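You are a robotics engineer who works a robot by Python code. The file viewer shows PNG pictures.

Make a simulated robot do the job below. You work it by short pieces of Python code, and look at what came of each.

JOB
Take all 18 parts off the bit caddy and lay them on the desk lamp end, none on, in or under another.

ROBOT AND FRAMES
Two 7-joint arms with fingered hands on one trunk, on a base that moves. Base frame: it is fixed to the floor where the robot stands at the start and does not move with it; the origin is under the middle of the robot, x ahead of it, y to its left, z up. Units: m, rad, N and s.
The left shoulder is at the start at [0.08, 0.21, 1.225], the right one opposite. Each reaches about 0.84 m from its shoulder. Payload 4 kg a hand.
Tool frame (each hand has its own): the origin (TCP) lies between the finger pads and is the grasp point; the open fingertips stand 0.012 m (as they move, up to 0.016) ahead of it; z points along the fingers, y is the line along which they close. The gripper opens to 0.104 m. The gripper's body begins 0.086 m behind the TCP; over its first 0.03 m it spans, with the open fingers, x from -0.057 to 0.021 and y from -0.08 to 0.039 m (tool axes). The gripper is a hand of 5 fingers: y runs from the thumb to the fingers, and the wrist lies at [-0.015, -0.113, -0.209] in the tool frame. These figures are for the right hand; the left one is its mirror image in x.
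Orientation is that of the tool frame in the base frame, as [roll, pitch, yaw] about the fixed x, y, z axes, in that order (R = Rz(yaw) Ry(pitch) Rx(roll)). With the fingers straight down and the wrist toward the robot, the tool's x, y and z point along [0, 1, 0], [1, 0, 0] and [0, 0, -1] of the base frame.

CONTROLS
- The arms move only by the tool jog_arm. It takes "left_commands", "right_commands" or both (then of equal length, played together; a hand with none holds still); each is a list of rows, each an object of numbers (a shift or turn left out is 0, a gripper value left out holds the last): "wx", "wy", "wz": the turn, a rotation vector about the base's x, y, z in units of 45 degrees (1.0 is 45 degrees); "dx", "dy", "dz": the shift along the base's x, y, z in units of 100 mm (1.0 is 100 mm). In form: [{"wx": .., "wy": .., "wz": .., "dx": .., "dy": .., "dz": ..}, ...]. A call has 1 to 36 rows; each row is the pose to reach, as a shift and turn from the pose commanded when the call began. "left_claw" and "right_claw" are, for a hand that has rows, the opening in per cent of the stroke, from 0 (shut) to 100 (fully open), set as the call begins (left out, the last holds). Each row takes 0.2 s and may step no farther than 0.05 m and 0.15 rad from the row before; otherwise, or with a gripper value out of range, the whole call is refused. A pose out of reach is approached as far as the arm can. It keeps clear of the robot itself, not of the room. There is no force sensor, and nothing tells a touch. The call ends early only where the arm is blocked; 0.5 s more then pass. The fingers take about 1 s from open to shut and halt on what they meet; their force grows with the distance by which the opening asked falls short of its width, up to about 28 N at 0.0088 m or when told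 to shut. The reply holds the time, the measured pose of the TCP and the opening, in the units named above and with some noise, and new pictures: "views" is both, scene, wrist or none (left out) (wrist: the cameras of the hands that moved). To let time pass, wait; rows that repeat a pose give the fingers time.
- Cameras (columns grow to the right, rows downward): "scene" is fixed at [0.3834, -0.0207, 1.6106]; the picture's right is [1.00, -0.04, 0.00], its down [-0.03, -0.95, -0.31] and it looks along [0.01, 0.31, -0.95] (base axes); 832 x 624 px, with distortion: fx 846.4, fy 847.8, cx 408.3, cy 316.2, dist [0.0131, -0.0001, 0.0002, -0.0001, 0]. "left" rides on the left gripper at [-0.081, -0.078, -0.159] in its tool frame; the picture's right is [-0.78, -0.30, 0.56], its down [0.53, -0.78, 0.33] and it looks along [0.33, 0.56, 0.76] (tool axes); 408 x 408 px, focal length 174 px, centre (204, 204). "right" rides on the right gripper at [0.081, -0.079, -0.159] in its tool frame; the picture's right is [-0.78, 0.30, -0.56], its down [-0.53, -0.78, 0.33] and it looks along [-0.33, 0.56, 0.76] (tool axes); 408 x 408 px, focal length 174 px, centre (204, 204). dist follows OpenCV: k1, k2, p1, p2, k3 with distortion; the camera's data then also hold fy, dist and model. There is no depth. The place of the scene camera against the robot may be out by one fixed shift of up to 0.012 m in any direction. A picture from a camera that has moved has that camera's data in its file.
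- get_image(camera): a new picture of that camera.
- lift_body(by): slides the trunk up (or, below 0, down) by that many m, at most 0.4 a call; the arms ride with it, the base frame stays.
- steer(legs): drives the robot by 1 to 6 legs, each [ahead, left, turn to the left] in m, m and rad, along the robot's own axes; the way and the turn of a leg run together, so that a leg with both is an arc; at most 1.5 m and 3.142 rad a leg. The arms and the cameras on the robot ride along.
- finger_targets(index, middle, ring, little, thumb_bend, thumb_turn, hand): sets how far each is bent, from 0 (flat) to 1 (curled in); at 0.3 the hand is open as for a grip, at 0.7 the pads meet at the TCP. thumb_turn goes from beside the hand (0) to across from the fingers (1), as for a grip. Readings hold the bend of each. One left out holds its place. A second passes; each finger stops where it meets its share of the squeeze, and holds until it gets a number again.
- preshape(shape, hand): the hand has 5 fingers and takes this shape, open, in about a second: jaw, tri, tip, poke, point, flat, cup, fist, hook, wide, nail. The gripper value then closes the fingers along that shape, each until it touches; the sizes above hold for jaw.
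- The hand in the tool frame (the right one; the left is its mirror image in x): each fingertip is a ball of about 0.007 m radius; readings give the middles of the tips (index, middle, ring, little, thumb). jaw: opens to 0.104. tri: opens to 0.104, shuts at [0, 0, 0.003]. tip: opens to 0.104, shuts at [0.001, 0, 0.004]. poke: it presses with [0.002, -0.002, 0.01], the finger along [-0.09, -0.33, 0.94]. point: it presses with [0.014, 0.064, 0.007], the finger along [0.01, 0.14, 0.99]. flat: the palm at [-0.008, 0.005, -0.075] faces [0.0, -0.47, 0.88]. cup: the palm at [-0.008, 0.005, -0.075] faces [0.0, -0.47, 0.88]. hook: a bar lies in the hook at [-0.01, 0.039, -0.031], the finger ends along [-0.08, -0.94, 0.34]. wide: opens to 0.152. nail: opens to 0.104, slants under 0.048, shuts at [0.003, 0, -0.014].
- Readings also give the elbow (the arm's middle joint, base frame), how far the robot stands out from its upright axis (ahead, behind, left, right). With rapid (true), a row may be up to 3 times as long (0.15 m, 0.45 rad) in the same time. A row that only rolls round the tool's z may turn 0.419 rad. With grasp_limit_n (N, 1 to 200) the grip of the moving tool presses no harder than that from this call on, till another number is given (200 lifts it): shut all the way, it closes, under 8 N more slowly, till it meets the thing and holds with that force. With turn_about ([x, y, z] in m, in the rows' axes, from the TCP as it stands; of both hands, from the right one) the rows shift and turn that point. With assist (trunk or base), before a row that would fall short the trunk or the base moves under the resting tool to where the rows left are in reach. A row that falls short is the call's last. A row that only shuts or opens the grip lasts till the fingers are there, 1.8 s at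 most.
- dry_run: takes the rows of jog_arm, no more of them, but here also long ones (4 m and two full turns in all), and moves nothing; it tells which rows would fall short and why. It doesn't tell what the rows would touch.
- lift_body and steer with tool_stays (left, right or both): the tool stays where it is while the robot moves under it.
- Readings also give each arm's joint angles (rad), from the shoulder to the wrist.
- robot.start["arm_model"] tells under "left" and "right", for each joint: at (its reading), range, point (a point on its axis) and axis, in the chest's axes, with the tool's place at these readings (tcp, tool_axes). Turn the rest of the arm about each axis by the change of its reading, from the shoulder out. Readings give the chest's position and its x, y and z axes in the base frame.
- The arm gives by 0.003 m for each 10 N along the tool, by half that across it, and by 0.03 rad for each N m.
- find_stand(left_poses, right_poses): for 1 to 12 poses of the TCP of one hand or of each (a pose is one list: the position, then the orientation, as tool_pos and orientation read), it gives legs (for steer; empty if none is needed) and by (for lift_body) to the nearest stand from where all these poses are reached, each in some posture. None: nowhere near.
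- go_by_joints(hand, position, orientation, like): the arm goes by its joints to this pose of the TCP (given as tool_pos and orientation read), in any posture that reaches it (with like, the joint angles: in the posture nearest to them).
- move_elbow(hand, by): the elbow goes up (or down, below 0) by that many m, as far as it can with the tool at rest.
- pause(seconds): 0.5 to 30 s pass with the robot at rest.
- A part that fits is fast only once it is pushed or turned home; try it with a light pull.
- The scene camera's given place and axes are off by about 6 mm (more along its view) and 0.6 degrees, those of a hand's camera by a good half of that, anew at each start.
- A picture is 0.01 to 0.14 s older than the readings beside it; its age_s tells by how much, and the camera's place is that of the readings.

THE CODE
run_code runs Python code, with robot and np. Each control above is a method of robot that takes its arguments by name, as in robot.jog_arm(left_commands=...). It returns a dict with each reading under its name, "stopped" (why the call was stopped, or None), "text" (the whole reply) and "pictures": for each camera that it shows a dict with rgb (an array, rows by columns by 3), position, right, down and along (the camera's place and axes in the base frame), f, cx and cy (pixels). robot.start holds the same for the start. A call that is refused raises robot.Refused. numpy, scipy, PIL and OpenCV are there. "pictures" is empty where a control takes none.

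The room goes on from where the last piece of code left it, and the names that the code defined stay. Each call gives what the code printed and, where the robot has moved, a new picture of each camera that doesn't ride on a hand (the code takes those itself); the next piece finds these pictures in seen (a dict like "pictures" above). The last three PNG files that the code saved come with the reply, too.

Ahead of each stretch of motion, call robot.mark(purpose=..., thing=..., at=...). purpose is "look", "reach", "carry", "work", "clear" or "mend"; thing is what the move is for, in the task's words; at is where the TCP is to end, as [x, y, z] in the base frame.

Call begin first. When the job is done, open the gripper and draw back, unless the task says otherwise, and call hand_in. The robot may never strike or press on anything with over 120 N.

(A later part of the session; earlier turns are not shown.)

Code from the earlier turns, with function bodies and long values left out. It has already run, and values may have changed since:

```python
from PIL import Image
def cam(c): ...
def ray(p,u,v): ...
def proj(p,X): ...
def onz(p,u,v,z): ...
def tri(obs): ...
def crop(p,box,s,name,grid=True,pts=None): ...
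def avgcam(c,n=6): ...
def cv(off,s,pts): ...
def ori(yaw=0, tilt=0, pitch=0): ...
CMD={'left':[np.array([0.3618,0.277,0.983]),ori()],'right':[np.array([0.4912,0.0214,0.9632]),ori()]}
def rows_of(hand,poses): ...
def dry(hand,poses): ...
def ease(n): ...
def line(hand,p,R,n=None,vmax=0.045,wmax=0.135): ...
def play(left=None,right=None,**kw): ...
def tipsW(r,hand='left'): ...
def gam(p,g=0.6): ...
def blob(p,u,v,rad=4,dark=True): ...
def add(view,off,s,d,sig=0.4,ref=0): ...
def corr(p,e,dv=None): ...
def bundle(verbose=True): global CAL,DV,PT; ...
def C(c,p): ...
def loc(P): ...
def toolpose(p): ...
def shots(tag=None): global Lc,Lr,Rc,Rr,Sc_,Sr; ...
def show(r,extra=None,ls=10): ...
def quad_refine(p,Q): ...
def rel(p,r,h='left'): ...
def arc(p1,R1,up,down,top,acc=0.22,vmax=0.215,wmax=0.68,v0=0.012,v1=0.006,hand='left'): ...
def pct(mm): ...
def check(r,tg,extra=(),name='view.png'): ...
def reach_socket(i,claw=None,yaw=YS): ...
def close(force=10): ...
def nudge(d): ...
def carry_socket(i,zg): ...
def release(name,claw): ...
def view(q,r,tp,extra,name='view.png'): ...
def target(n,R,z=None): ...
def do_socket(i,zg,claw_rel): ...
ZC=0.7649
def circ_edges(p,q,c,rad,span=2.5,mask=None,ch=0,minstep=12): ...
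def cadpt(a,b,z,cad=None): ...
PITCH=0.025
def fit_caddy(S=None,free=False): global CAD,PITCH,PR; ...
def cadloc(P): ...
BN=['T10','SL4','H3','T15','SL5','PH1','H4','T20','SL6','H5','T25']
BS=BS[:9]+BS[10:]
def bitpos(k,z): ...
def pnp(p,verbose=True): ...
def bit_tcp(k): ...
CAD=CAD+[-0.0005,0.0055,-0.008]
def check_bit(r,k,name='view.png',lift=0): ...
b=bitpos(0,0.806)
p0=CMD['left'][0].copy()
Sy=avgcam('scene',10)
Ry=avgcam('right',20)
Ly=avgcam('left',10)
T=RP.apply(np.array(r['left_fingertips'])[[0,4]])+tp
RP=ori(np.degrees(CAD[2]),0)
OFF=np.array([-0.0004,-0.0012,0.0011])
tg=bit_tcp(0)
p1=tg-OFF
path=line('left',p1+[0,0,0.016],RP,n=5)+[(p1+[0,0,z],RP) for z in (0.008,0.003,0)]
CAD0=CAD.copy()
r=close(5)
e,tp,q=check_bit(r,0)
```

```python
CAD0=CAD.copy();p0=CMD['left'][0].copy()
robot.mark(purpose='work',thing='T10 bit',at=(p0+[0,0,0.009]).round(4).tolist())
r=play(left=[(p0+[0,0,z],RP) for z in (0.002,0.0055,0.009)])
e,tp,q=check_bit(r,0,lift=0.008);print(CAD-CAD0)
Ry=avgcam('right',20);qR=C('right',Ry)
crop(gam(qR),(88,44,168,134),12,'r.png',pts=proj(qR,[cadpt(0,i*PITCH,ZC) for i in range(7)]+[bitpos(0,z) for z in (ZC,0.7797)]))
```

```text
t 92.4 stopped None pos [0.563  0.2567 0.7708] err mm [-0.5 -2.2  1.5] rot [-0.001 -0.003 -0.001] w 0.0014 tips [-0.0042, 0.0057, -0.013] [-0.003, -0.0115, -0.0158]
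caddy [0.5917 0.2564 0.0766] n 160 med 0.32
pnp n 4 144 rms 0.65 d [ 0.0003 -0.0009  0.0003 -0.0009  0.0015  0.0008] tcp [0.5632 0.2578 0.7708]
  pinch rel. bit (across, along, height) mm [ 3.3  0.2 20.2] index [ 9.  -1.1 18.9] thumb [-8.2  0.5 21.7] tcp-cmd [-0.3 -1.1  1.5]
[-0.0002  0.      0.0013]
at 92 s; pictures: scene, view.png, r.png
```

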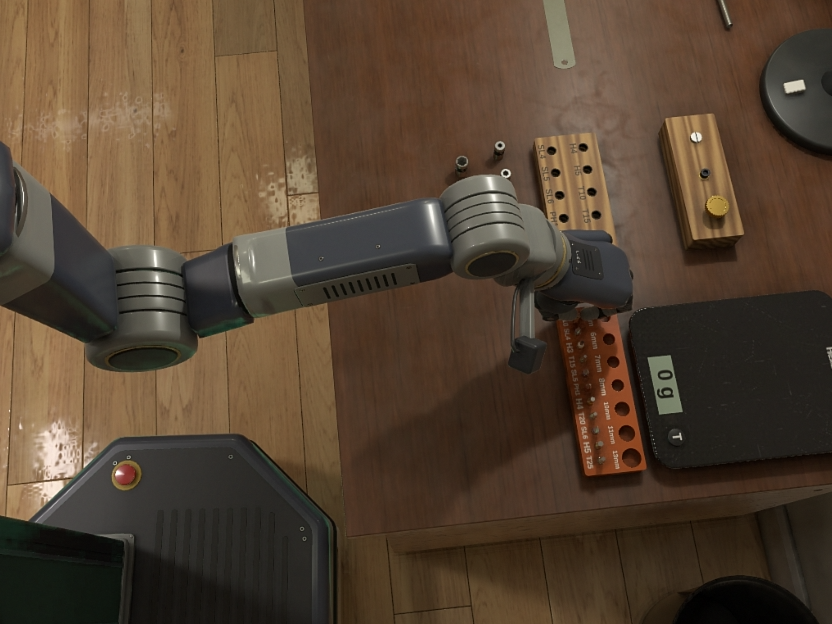

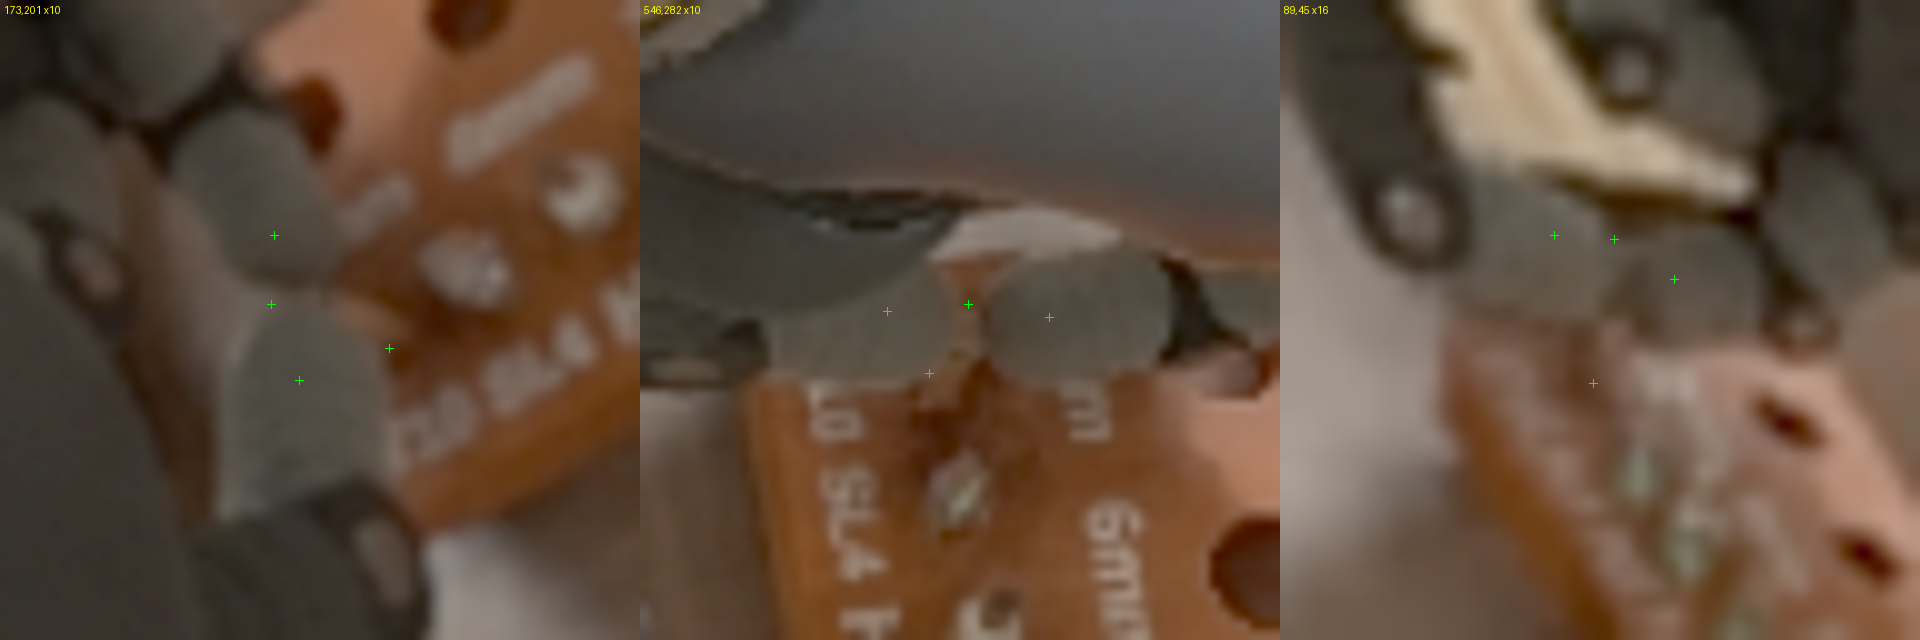

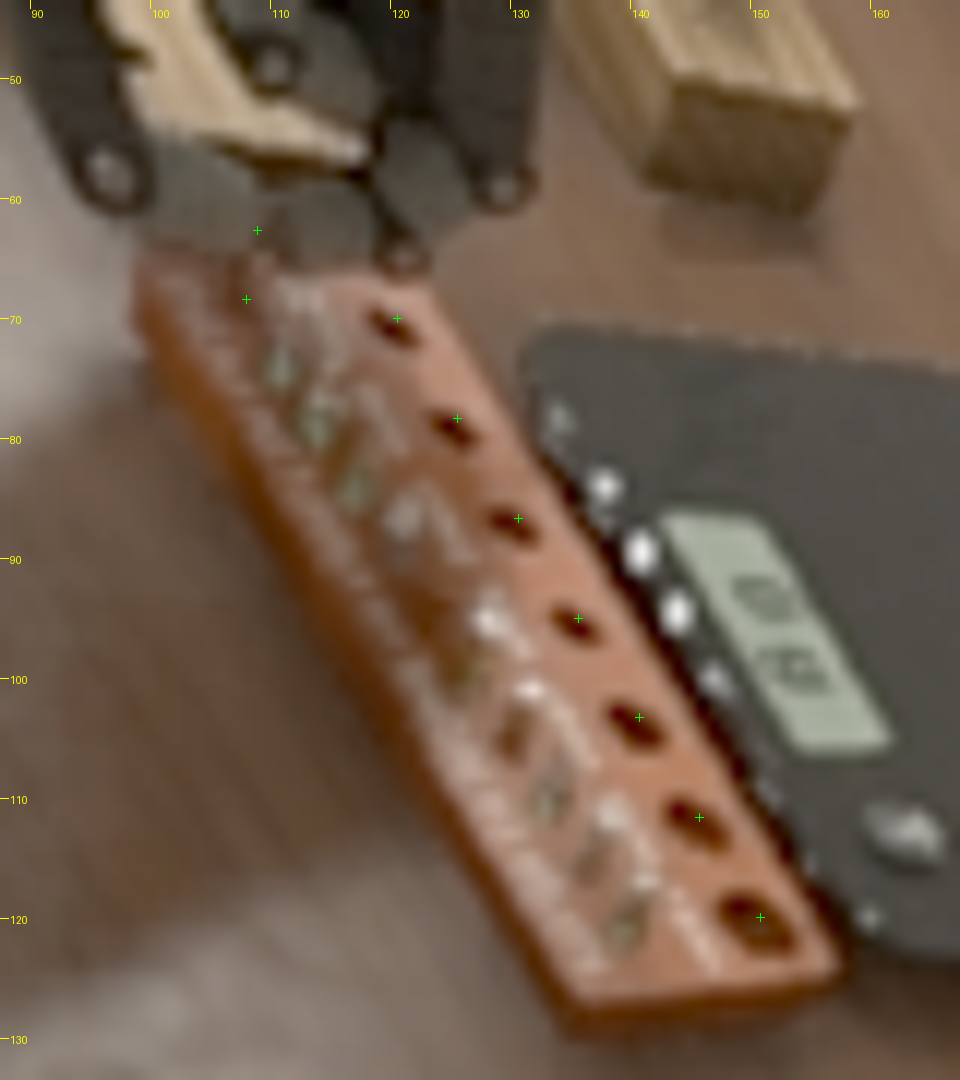

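```python
p0=CMD['left'][0].copy()
robot.mark(purpose='carry',thing='T10 bit',at=[*BS[0],0.757])
r=play(left=[(p0+[0,0,z],RP) for z in (0.006,0.014,0.02)])
e,tp,q=check_bit(r,0,lift=0.029)
Ry=avgcam('right',20);qR=C('right',Ry);Sy=avgcam('scene',10)
mk=[bitpos(0,z) for z in (ZC,0.7797+0.029,0.7547+0.029)]
crop(gam(qR),(92,42,132,82),22,'r.png',pts=proj(qR,mk))
crop(gam(Sy),(555,285,605,335),18,'s.png',pts=proj(C('scene',Sy),mk))
```

```text
t 93.3 stopped None pos [0.5623 0.2579 0.7896] err mm [-1.2 -1.   0.3] rot [-0.001 -0.003 -0.001] w 0.0014 tips [-0.0042, 0.0057, -0.013] [-0.003, -0.0115, -0.0158]
caddy [0.5917 0.2564 0.0765] n 163 med 0.29
pnp n 5 152 rms 0.72 d [ 0.0005 -0.0008  0.0001 -0.0043 -0.0009  0.0008] tcp [0.5635 0.2581 0.7894]
  pinch rel. bit (across, along, height) mm [ 3.6  0.5 38.8] index [ 9.3 -0.8 37.5] thumb [-7.9  0.8 40.3] tcp-cmd [ 0.  -0.7  0.1]
at 93 s; pictures: scene, view.png, r.png, s.png
```

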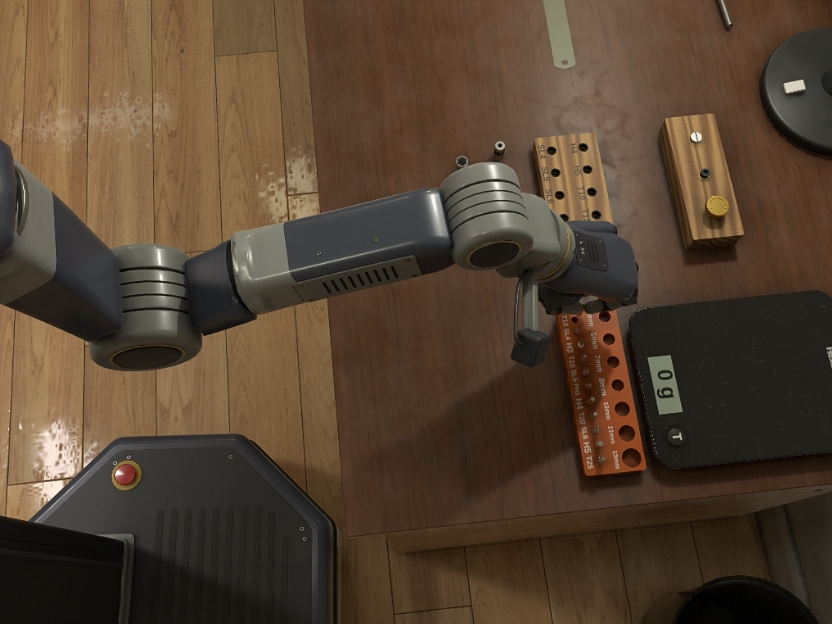

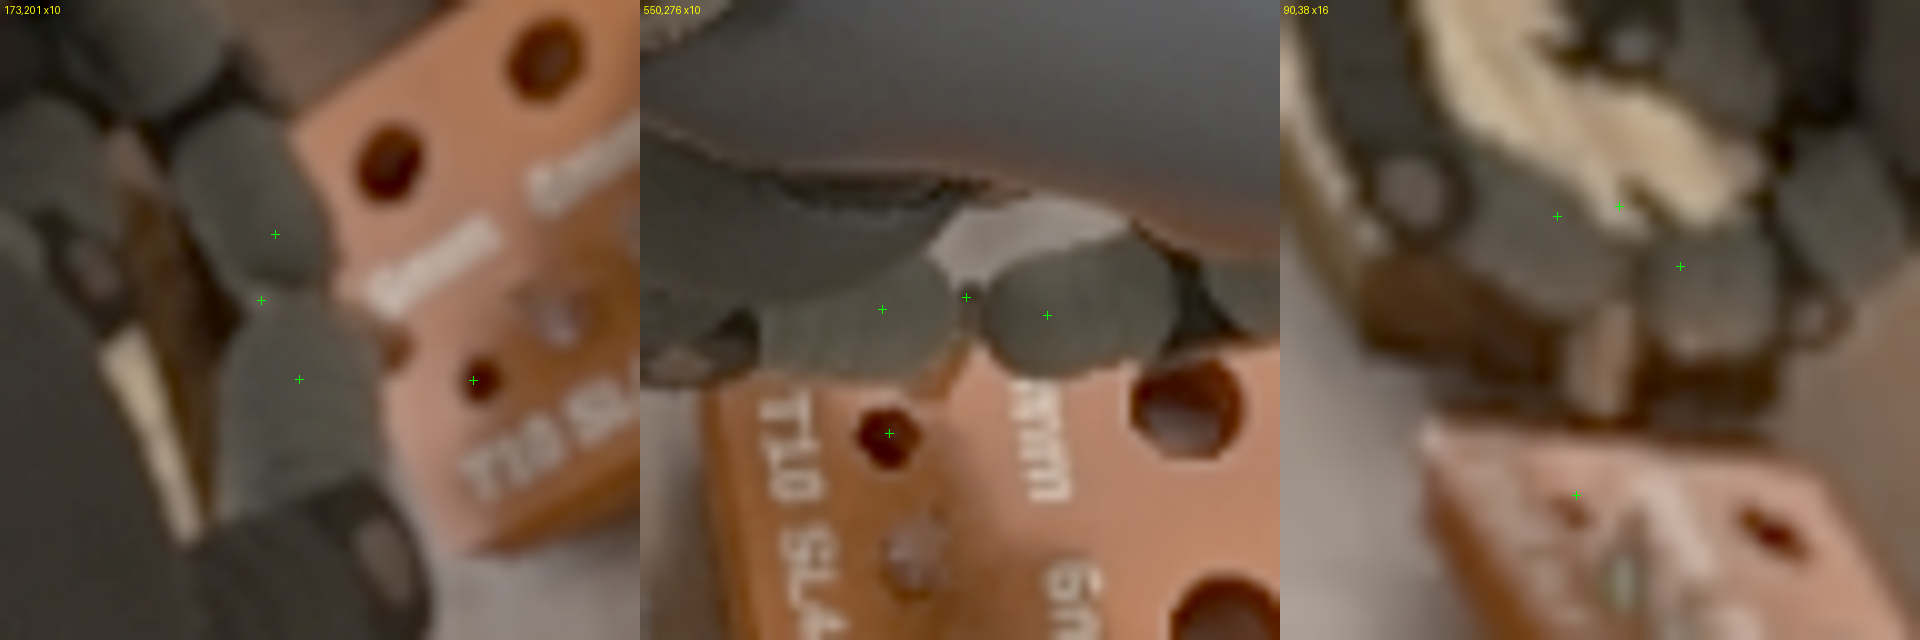

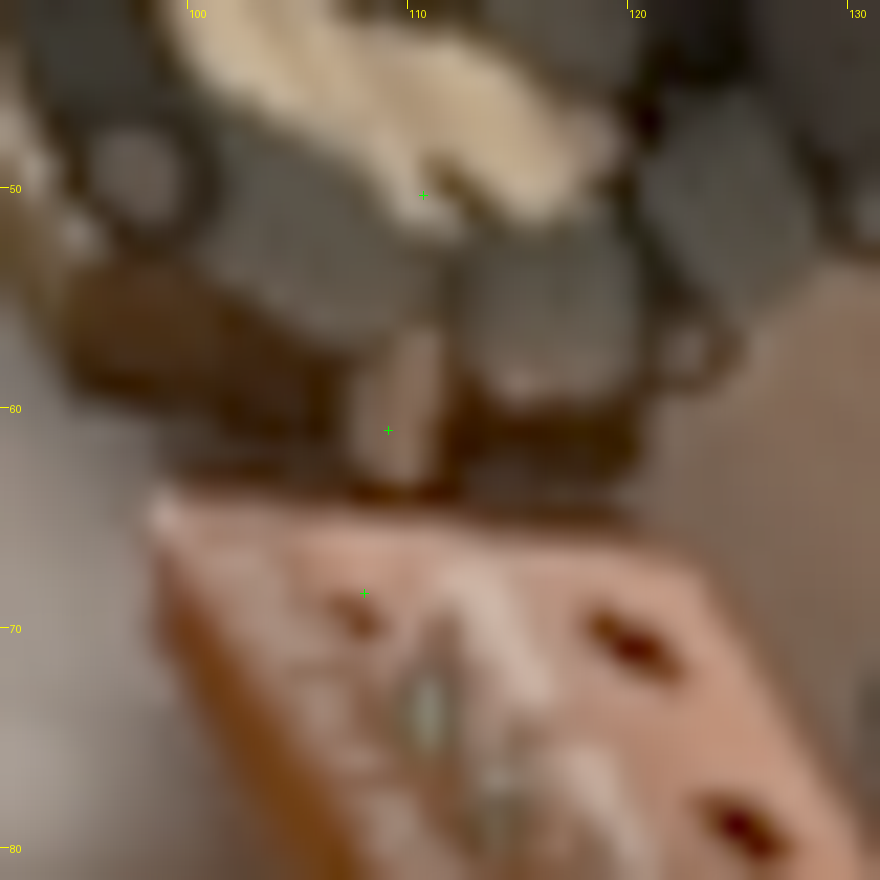

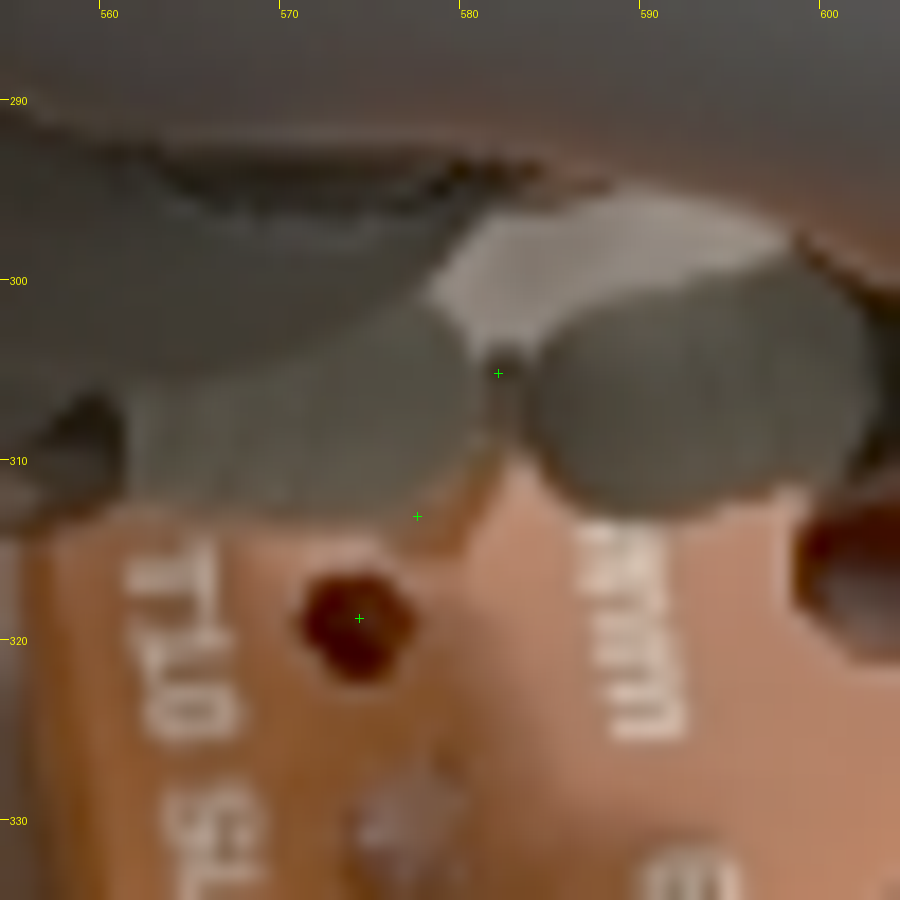

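```python
ZD=0.750
BS=[(x+0.075*(0.322-y),y) for y in (0.322,0.280,0.238,0.196) for x in (0.413,0.448,0.483)]
BS=BS[:9]+BS[10:]
RL=ori(4,-45)
def lay_tcp(k,zg):
    E=np.array([-0.0033,-0.0027,zg-0.7549])
    return np.array([*BS[k],ZD+0.0022])-RL.apply(E)
OFFL=np.array([0,-0.001,0.0008])
tg=lay_tcp(0,0.762);print(tg)
robot.mark(purpose='carry',thing='T10 bit',at=tg.round(4).tolist())
path=arc(tg-OFFL,RL,0.0,0.018,0.812);print(len(path))
print(dry('left',path))
r=play(left=path);print(r['left_joint angles'],r['left_elbow'])
tp,q=check(r,tg,[[*BS[0],ZD+0.0022]])
```

```text
[0.4159 0.3195 0.7596]
11
every row is in reach
left fingertips at the last pose, as now bent (base frame): [[0.422, 0.307, 0.766], [0.414, 0.284, 0.805], [0.411, 0.291, 0.822], [0.411, 0.296, 0.834], [0.405, 0.306, 0.769]]
t 95.8 stopped None pos [0.414  0.3183 0.7593] err mm [-1.9 -2.2  0.5] rot [ 0.001 -0.    -0.002] w 0.0011 tips [-0.0044, 0.0052, -0.0131] [-0.0027, -0.0126, -0.0155]
[-0.002, -0.162, -0.131, 1.618, -0.949, -1.002, 0.265] [0.0133, 0.2123, 0.9323]
pnp n 0 42 rms 0.86 d [ 0.0034  0.0012  0.001   0.002   0.0004 -0.0002] tcp [0.4175 0.3198 0.7611]
  off target (tool x,y / base z) mm [1.3 1.6] 1.6  tcp-cmd [ 1.6 -0.7  2.4]
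at 96 s; pictures: scene, view.png
```

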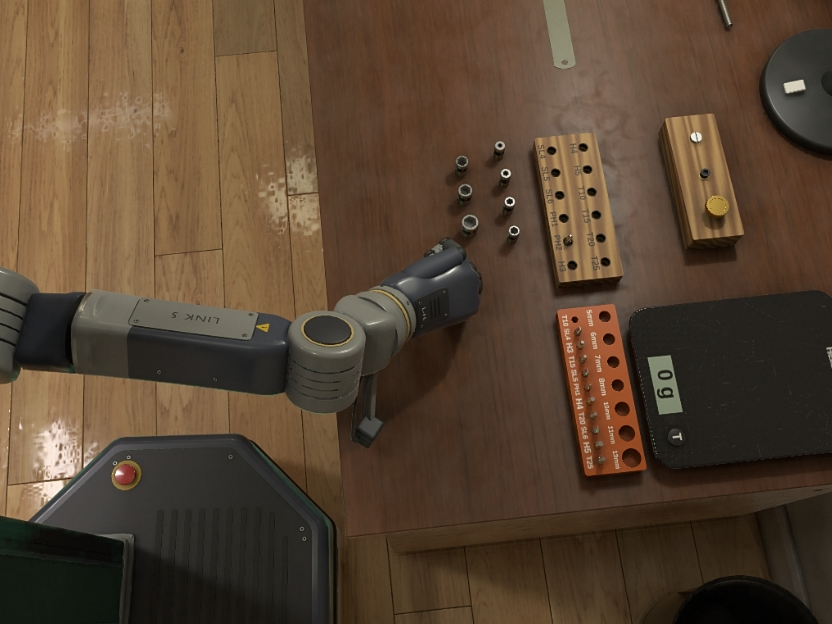

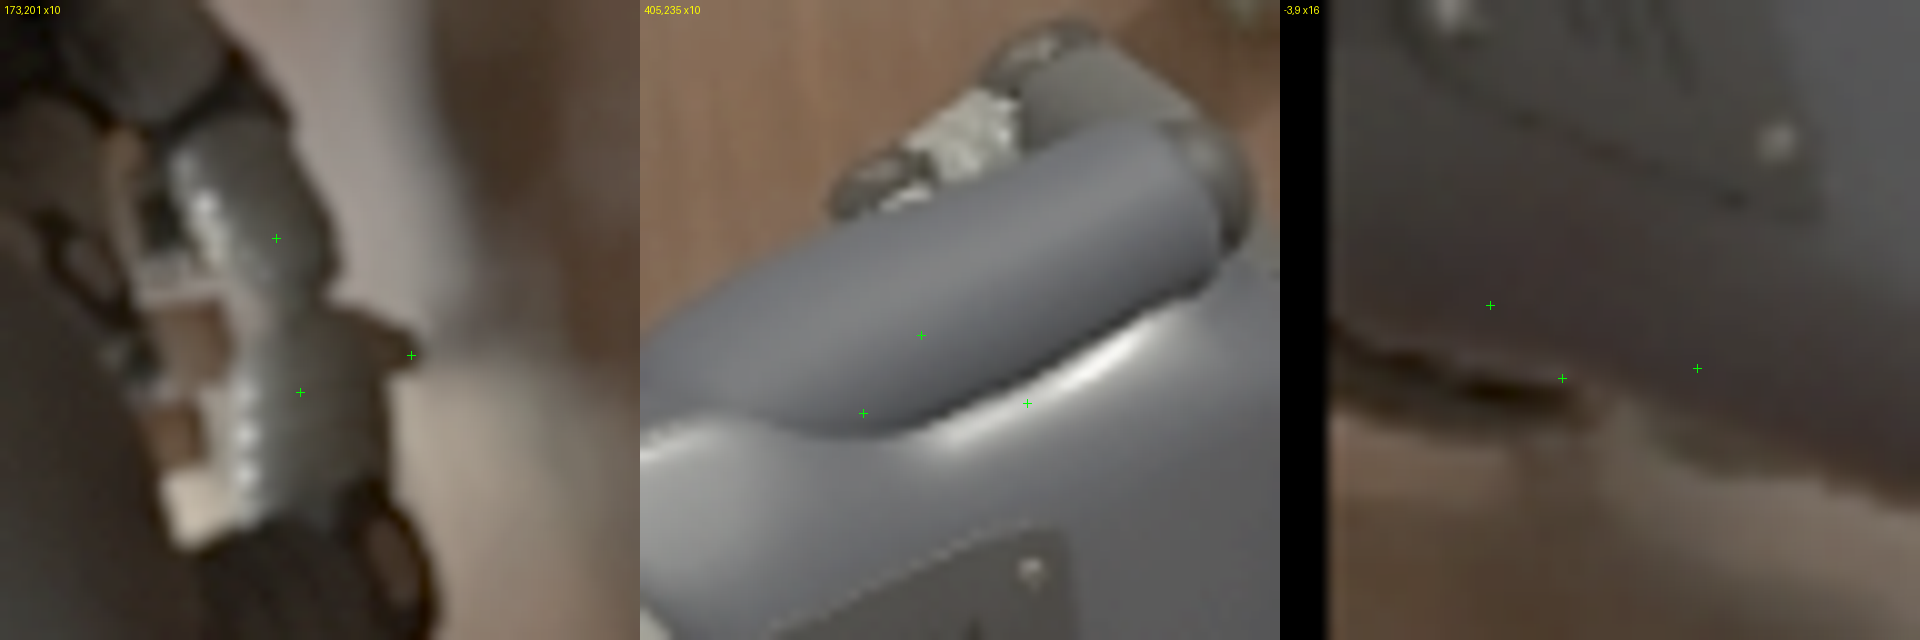

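```python
Lb=avgcam('left',6)
r=release('T10 bit',14)
La=avgcam('left',6)
W=Image.new('RGB',(1800,900))
for i,p_ in enumerate([Lb,La]):W.paste(Image.fromarray(gam(p_)['rgb']).crop((160,180,280,300)).resize((900,900),Image.BICUBIC),(900*i,0))
W.save('ba.png')
crop(gam(La),(0,0,408,408),2,'l.png')
```

```text
t 97.1 stopped None pos [0.414  0.3187 0.7593] err mm [-1.9 -1.8  0.5] rot [ 0.001 -0.    -0.002] w 0.0147 tips [-0.0035, 0.0143, -0.0134] [-0.003, -0.016, -0.0145]
at 97 s; pictures: scene, ba.png, l.png
```

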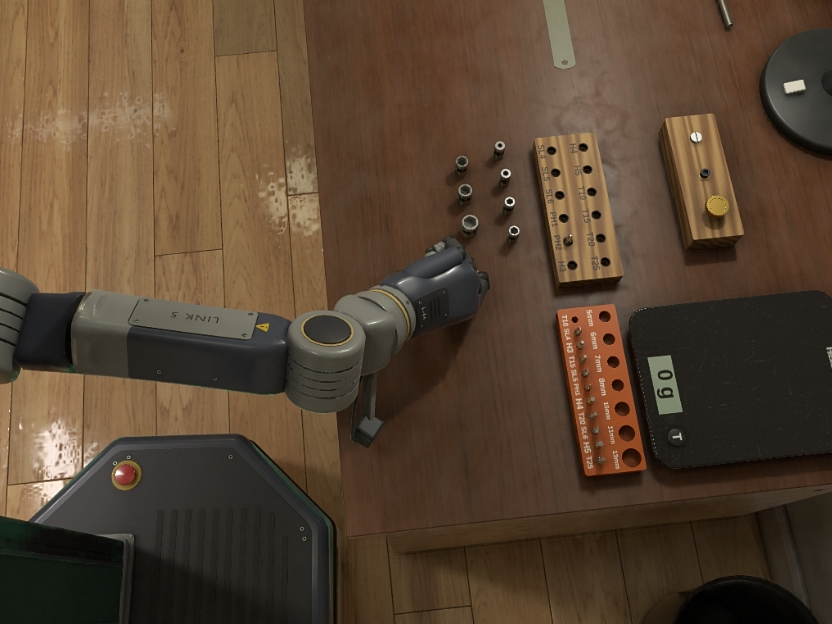

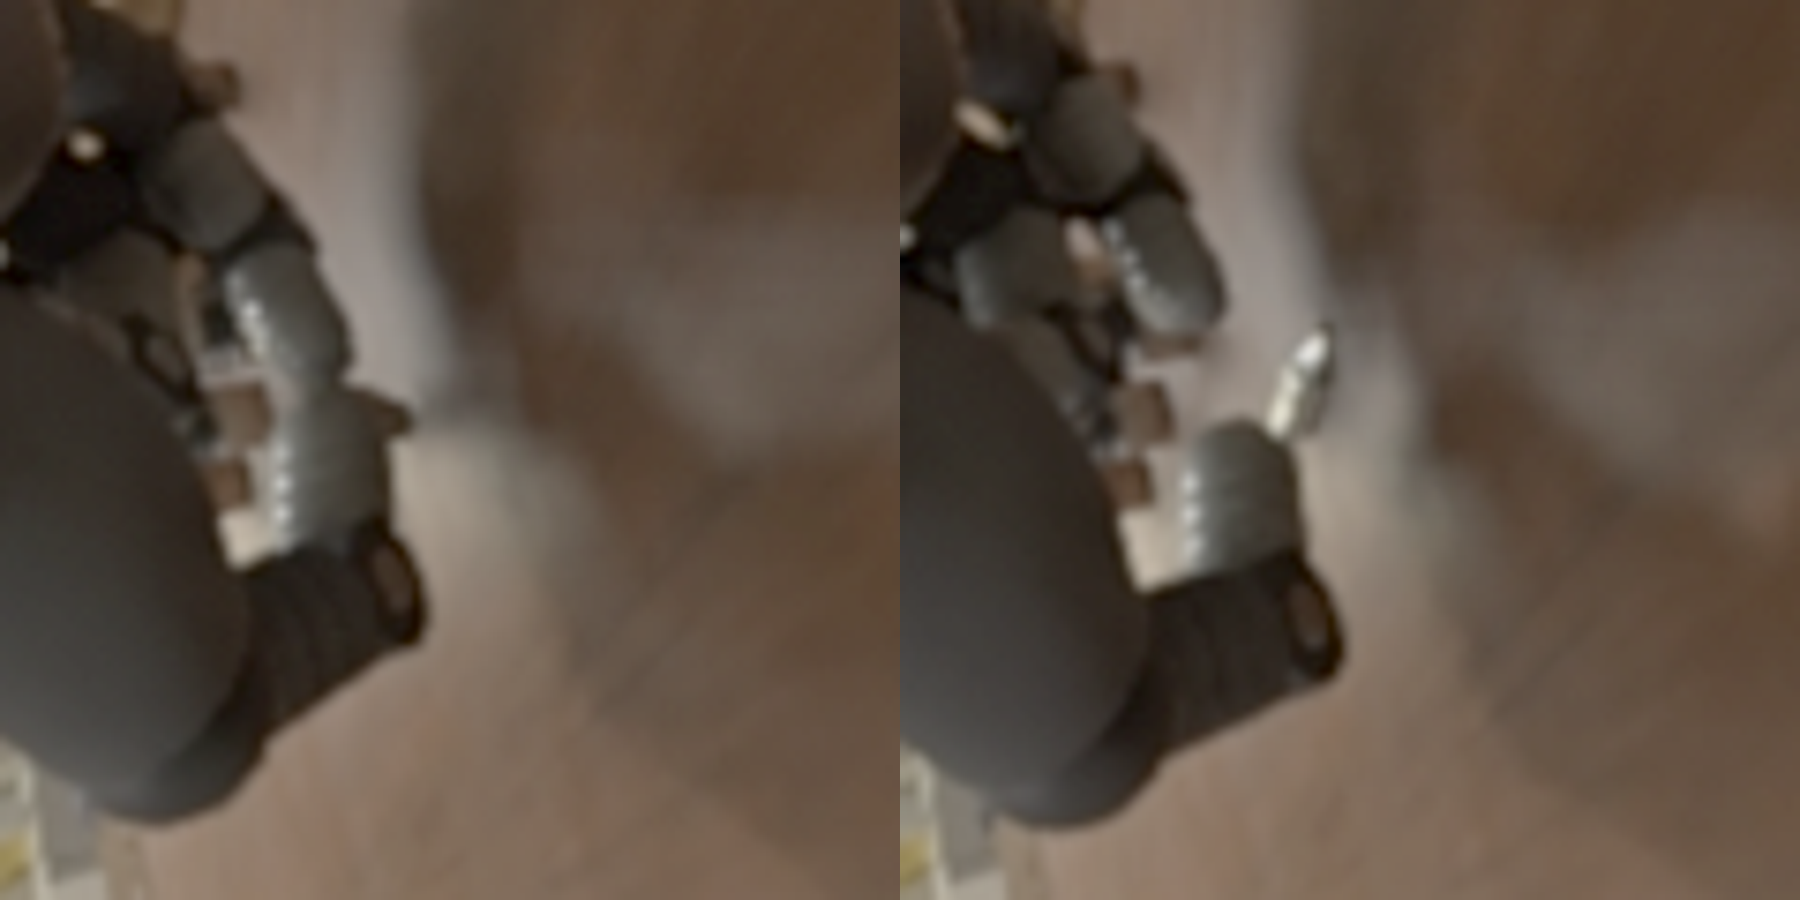

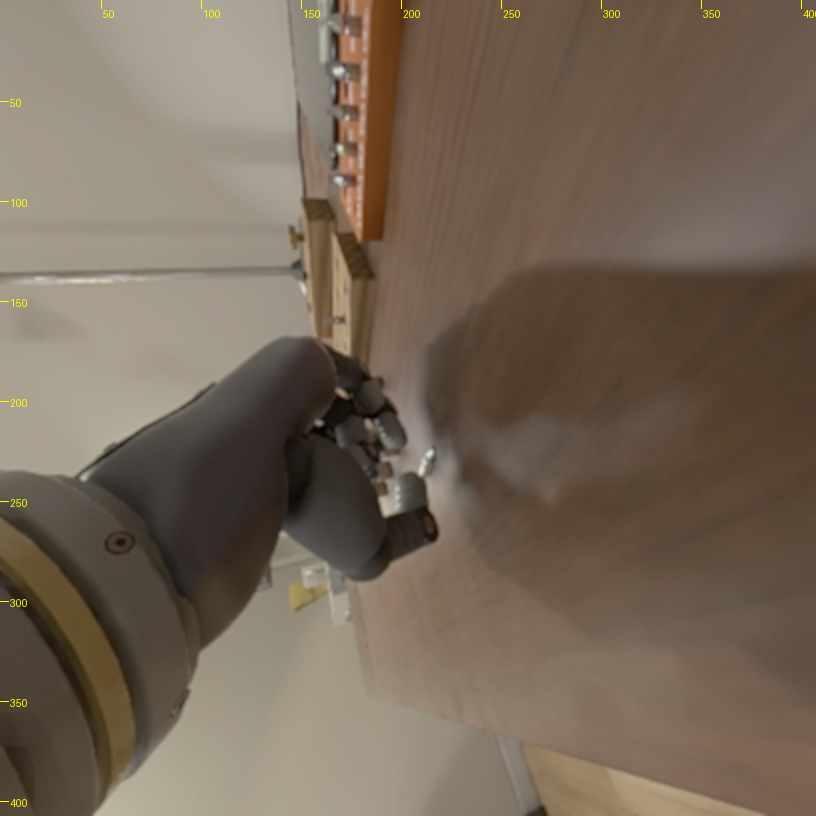

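```python
La=avgcam('left',12);qa=C('left',La)
print('far front corner',onz(qa,183,346,ZD),onz(qa,175,300,ZD))
im=Image.fromarray(gam(La)['rgb']).rotate(-90)
im.crop((0,60,200,260)).resize((1000,1000),Image.BICUBIC).save('far.png')
im.crop((280,145,408,205)).resize((1536,720),Image.BICUBIC).save('bits.png')
```

```text
far front corner [0.2169 1.3867 0.75  ] [0.4443 1.3292 0.75  ]
at 97 s; pictures: far.png, bits.png
```

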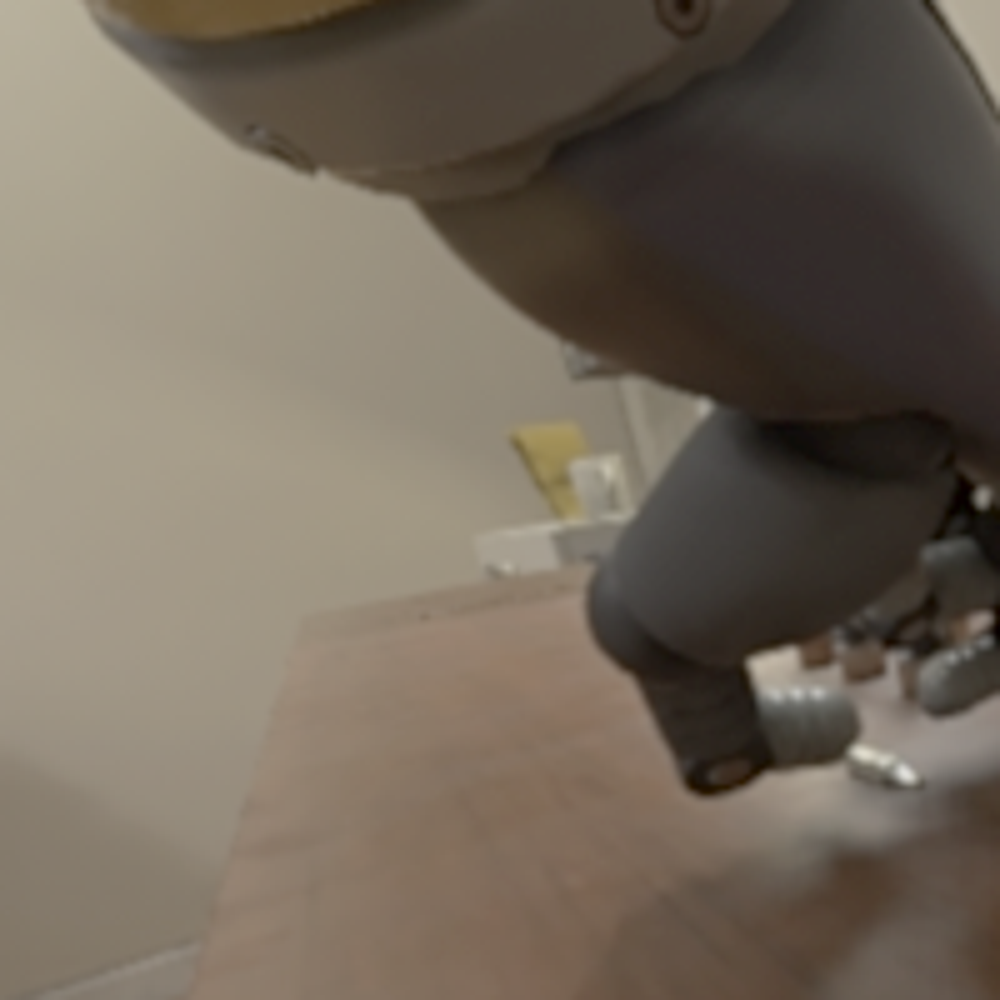

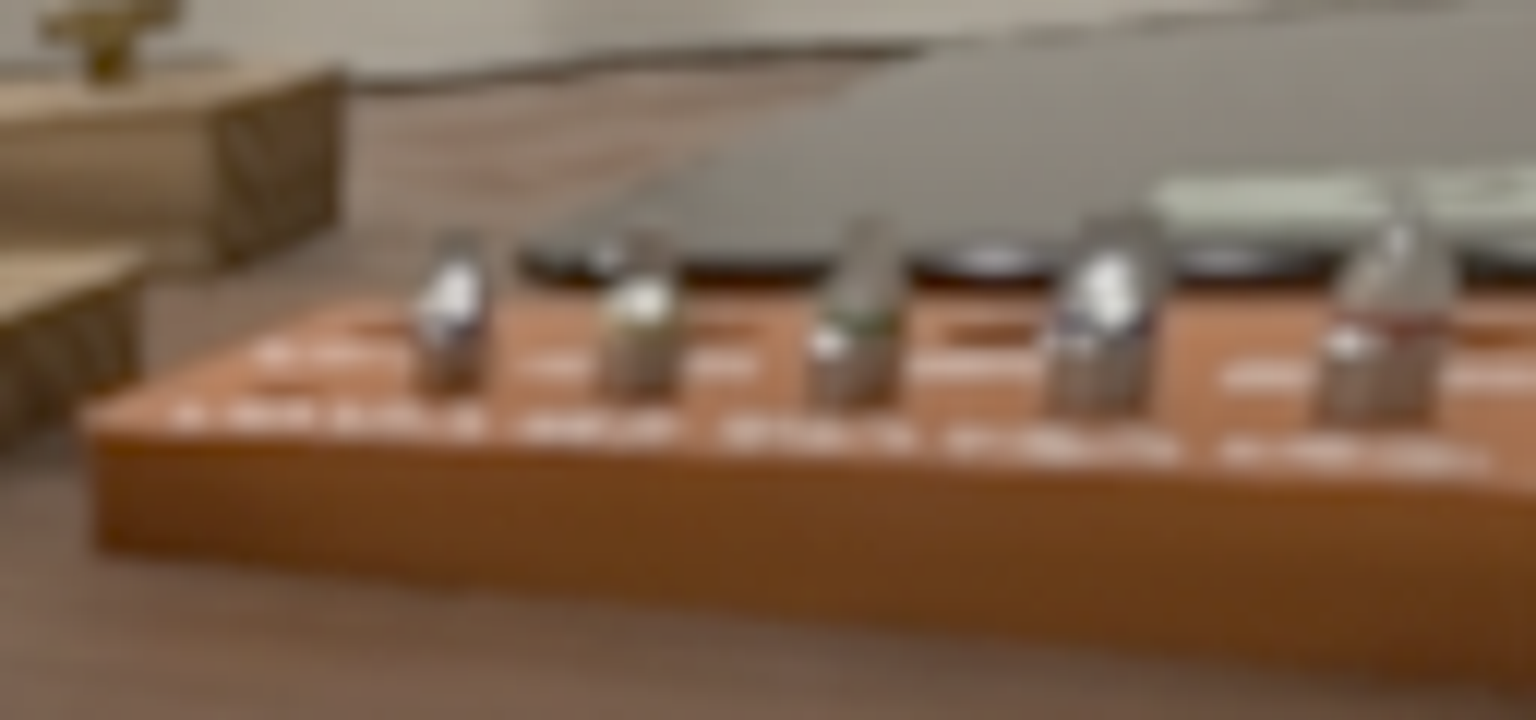

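```python
TIPC=np.array([-0.0033,-0.0023,-0.0143]);ZB=ZC+0.0109
OFF=np.array([-0.0006,-0.0013,0.0013])
def reach_bit(k):
    global RP
    fit_caddy();RP=ori(np.degrees(CAD[2]),0);tg=bit_tcp(k)
    robot.mark(purpose='reach',thing=BN[k]+' bit on the bit caddy',at=tg.round(4).tolist())
    r=play(left=arc(tg-OFF,RP,0.02,0.022,0.805))
    e,tp,q=check_bit(r,k)
    return r,e,tp
def where(box=(380,130,680,500),s=3,name='desk.png'):
    S=avgcam('scene',4);crop(gam(S,0.7),box,s,name)
r,e,tp=reach_bit(1)
```

```text
caddy [0.5917 0.2564 0.0763] n 168 med 0.32
t 100.1 stopped None pos [0.5618 0.2435 0.7603] err mm [-2.1 -0.6  0.1] rot [ 0.002  0.003 -0.006] w 0.0148 tips [-0.0035, 0.0143, -0.0134] [-0.003, -0.016, -0.0145]
caddy [0.5917 0.2564 0.0764] n 137 med 0.35
pnp n 4 128 rms 0.61 d [ 0.0012 -0.0008 -0.0001 -0.0021  0.0009  0.0005] tcp [0.563  0.2432 0.7604]
  pinch rel. bit (across, along, height) mm [-0.3  0.3  9.8] index [16.3  0.1  8.9] thumb [-14.    0.6  10. ] tcp-cmd [-0.9 -1.   0.2]
at 100 s; pictures: scene, view.png
```

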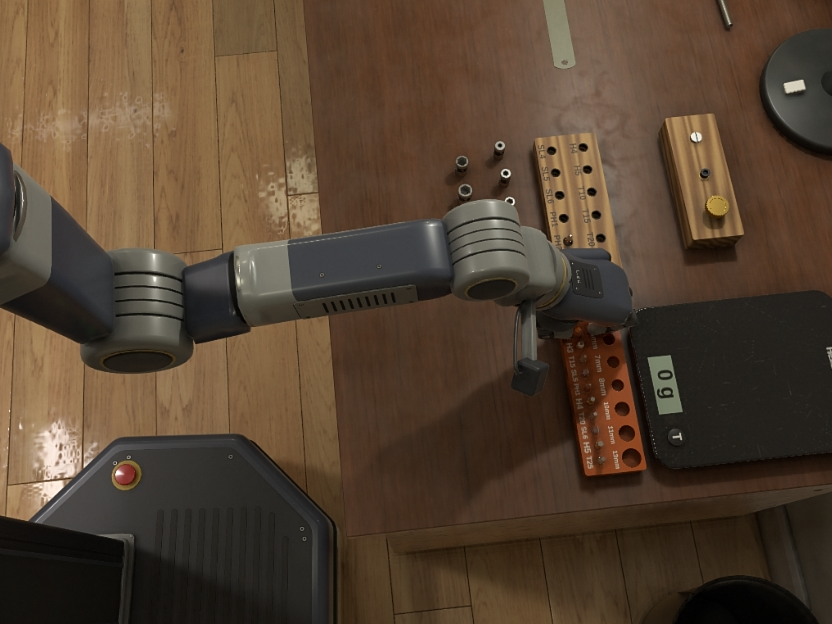

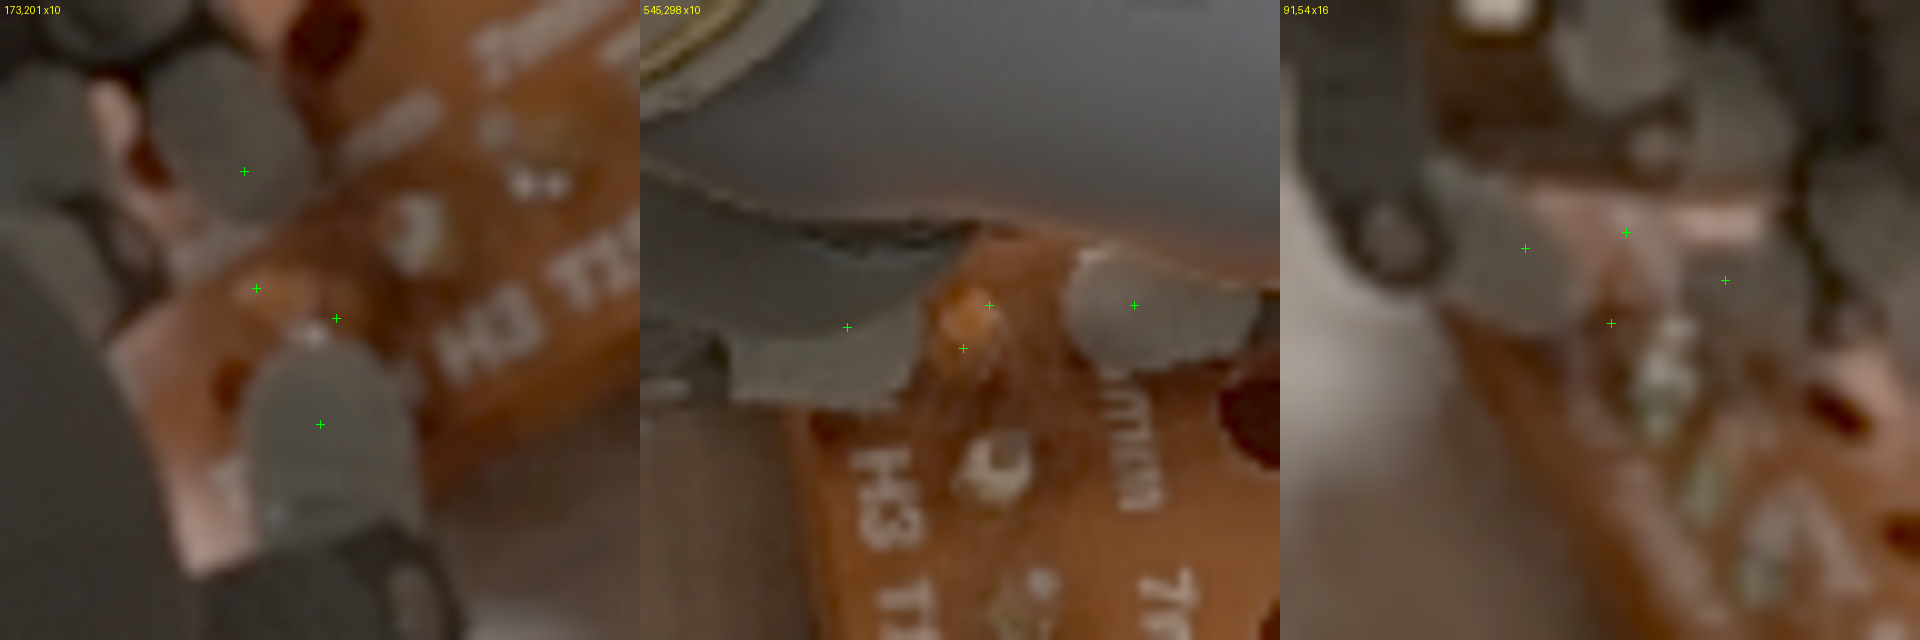

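```python
def span(r):
    T=np.array(r['left_fingertips']);return T[0,1]-T[4,1]
def grip_bit(k):
    c0=CAD.copy();r=close(5);e,tp,q=check_bit(r,k,'v1.png')
    d=cadpt(-0.0317,0.015*k,ZC)-cadpt(-0.0317,0.015*k,ZC,c0);print('  span',round(span(r)*1000,1),'caddy moved',np.round(d*1000,1))
    return (span(r)>0.0145 and abs(d[1])<0.002),tp[2],r
def lay_bit(k,zg):
    tg=lay_tcp(k,zg)
    robot.mark(purpose='carry',thing=BN[k]+' bit',at=tg.round(4).tolist())
    r=play(left=arc(tg-OFFL,RL,0.028,0.018,0.812))
    Lb=avgcam('left',4);print('  span',round(span(r)*1000,1))
    ok=span(r)>0.0135
    if ok: r=release(BN[k]+' bit',14)
    La=avgcam('left',4)
    W=Image.new('RGB',(1400,700))
    for i,p_ in enumerate([Lb,La]):W.paste(Image.fromarray(gam(p_)['rgb']).rotate(-90).crop((110,150,230,270)).resize((700,700),Image.BICUBIC),(700*i,0))
    W.save('ba.png')
    return ok
OFFL=np.array([0,-0.001,0.0015])
ok,zg,r=grip_bit(1)
if ok: ok=lay_bit(1,zg)
print(ok)
```

```text
t 101.4 stopped None pos [0.5641 0.2427 0.7599] err mm [ 0.2 -1.4 -0.3] rot [ 0.002  0.001 -0.006] w 0.0026 tips [-0.004, 0.0066, -0.0141] [-0.0032, -0.0112, -0.0155]
caddy [0.5914 0.2564 0.0783] n 132 med 0.38
pnp n 4 129 rms 0.63 d [ 0.0012 -0.0002  0.0005 -0.002   0.0007  0.001 ] tcp [0.5633 0.2433 0.7614]
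  pinch rel. bit (across, along, height) mm [ 0.4  0.5 10.8] index [ 9.3 -0.2 10.6] thumb [-8.5  0.6 12. ] tcp-cmd [-0.6 -0.9  1.2]
  span 17.8 caddy moved [-0.3 -0.1  0. ]
t 104.1 stopped None pos [0.4482 0.3186 0.7584] err mm [-2.7 -2.3  0.8] rot [-0.002  0.004  0.001] w 0.0015 tips [-0.004, 0.0066, -0.0141] [-0.0032, -0.0109, -0.015]
  span 17.5
t 105.4 stopped None pos [0.4483 0.3187 0.7585] err mm [-2.6 -2.2  0.9] rot [-0.002  0.004  0.001] w 0.0149 tips [-0.0032, 0.015, -0.0138] [-0.0025, -0.0147, -0.0146]
True
at 105 s; pictures: scene, v1.png, ba.png
```

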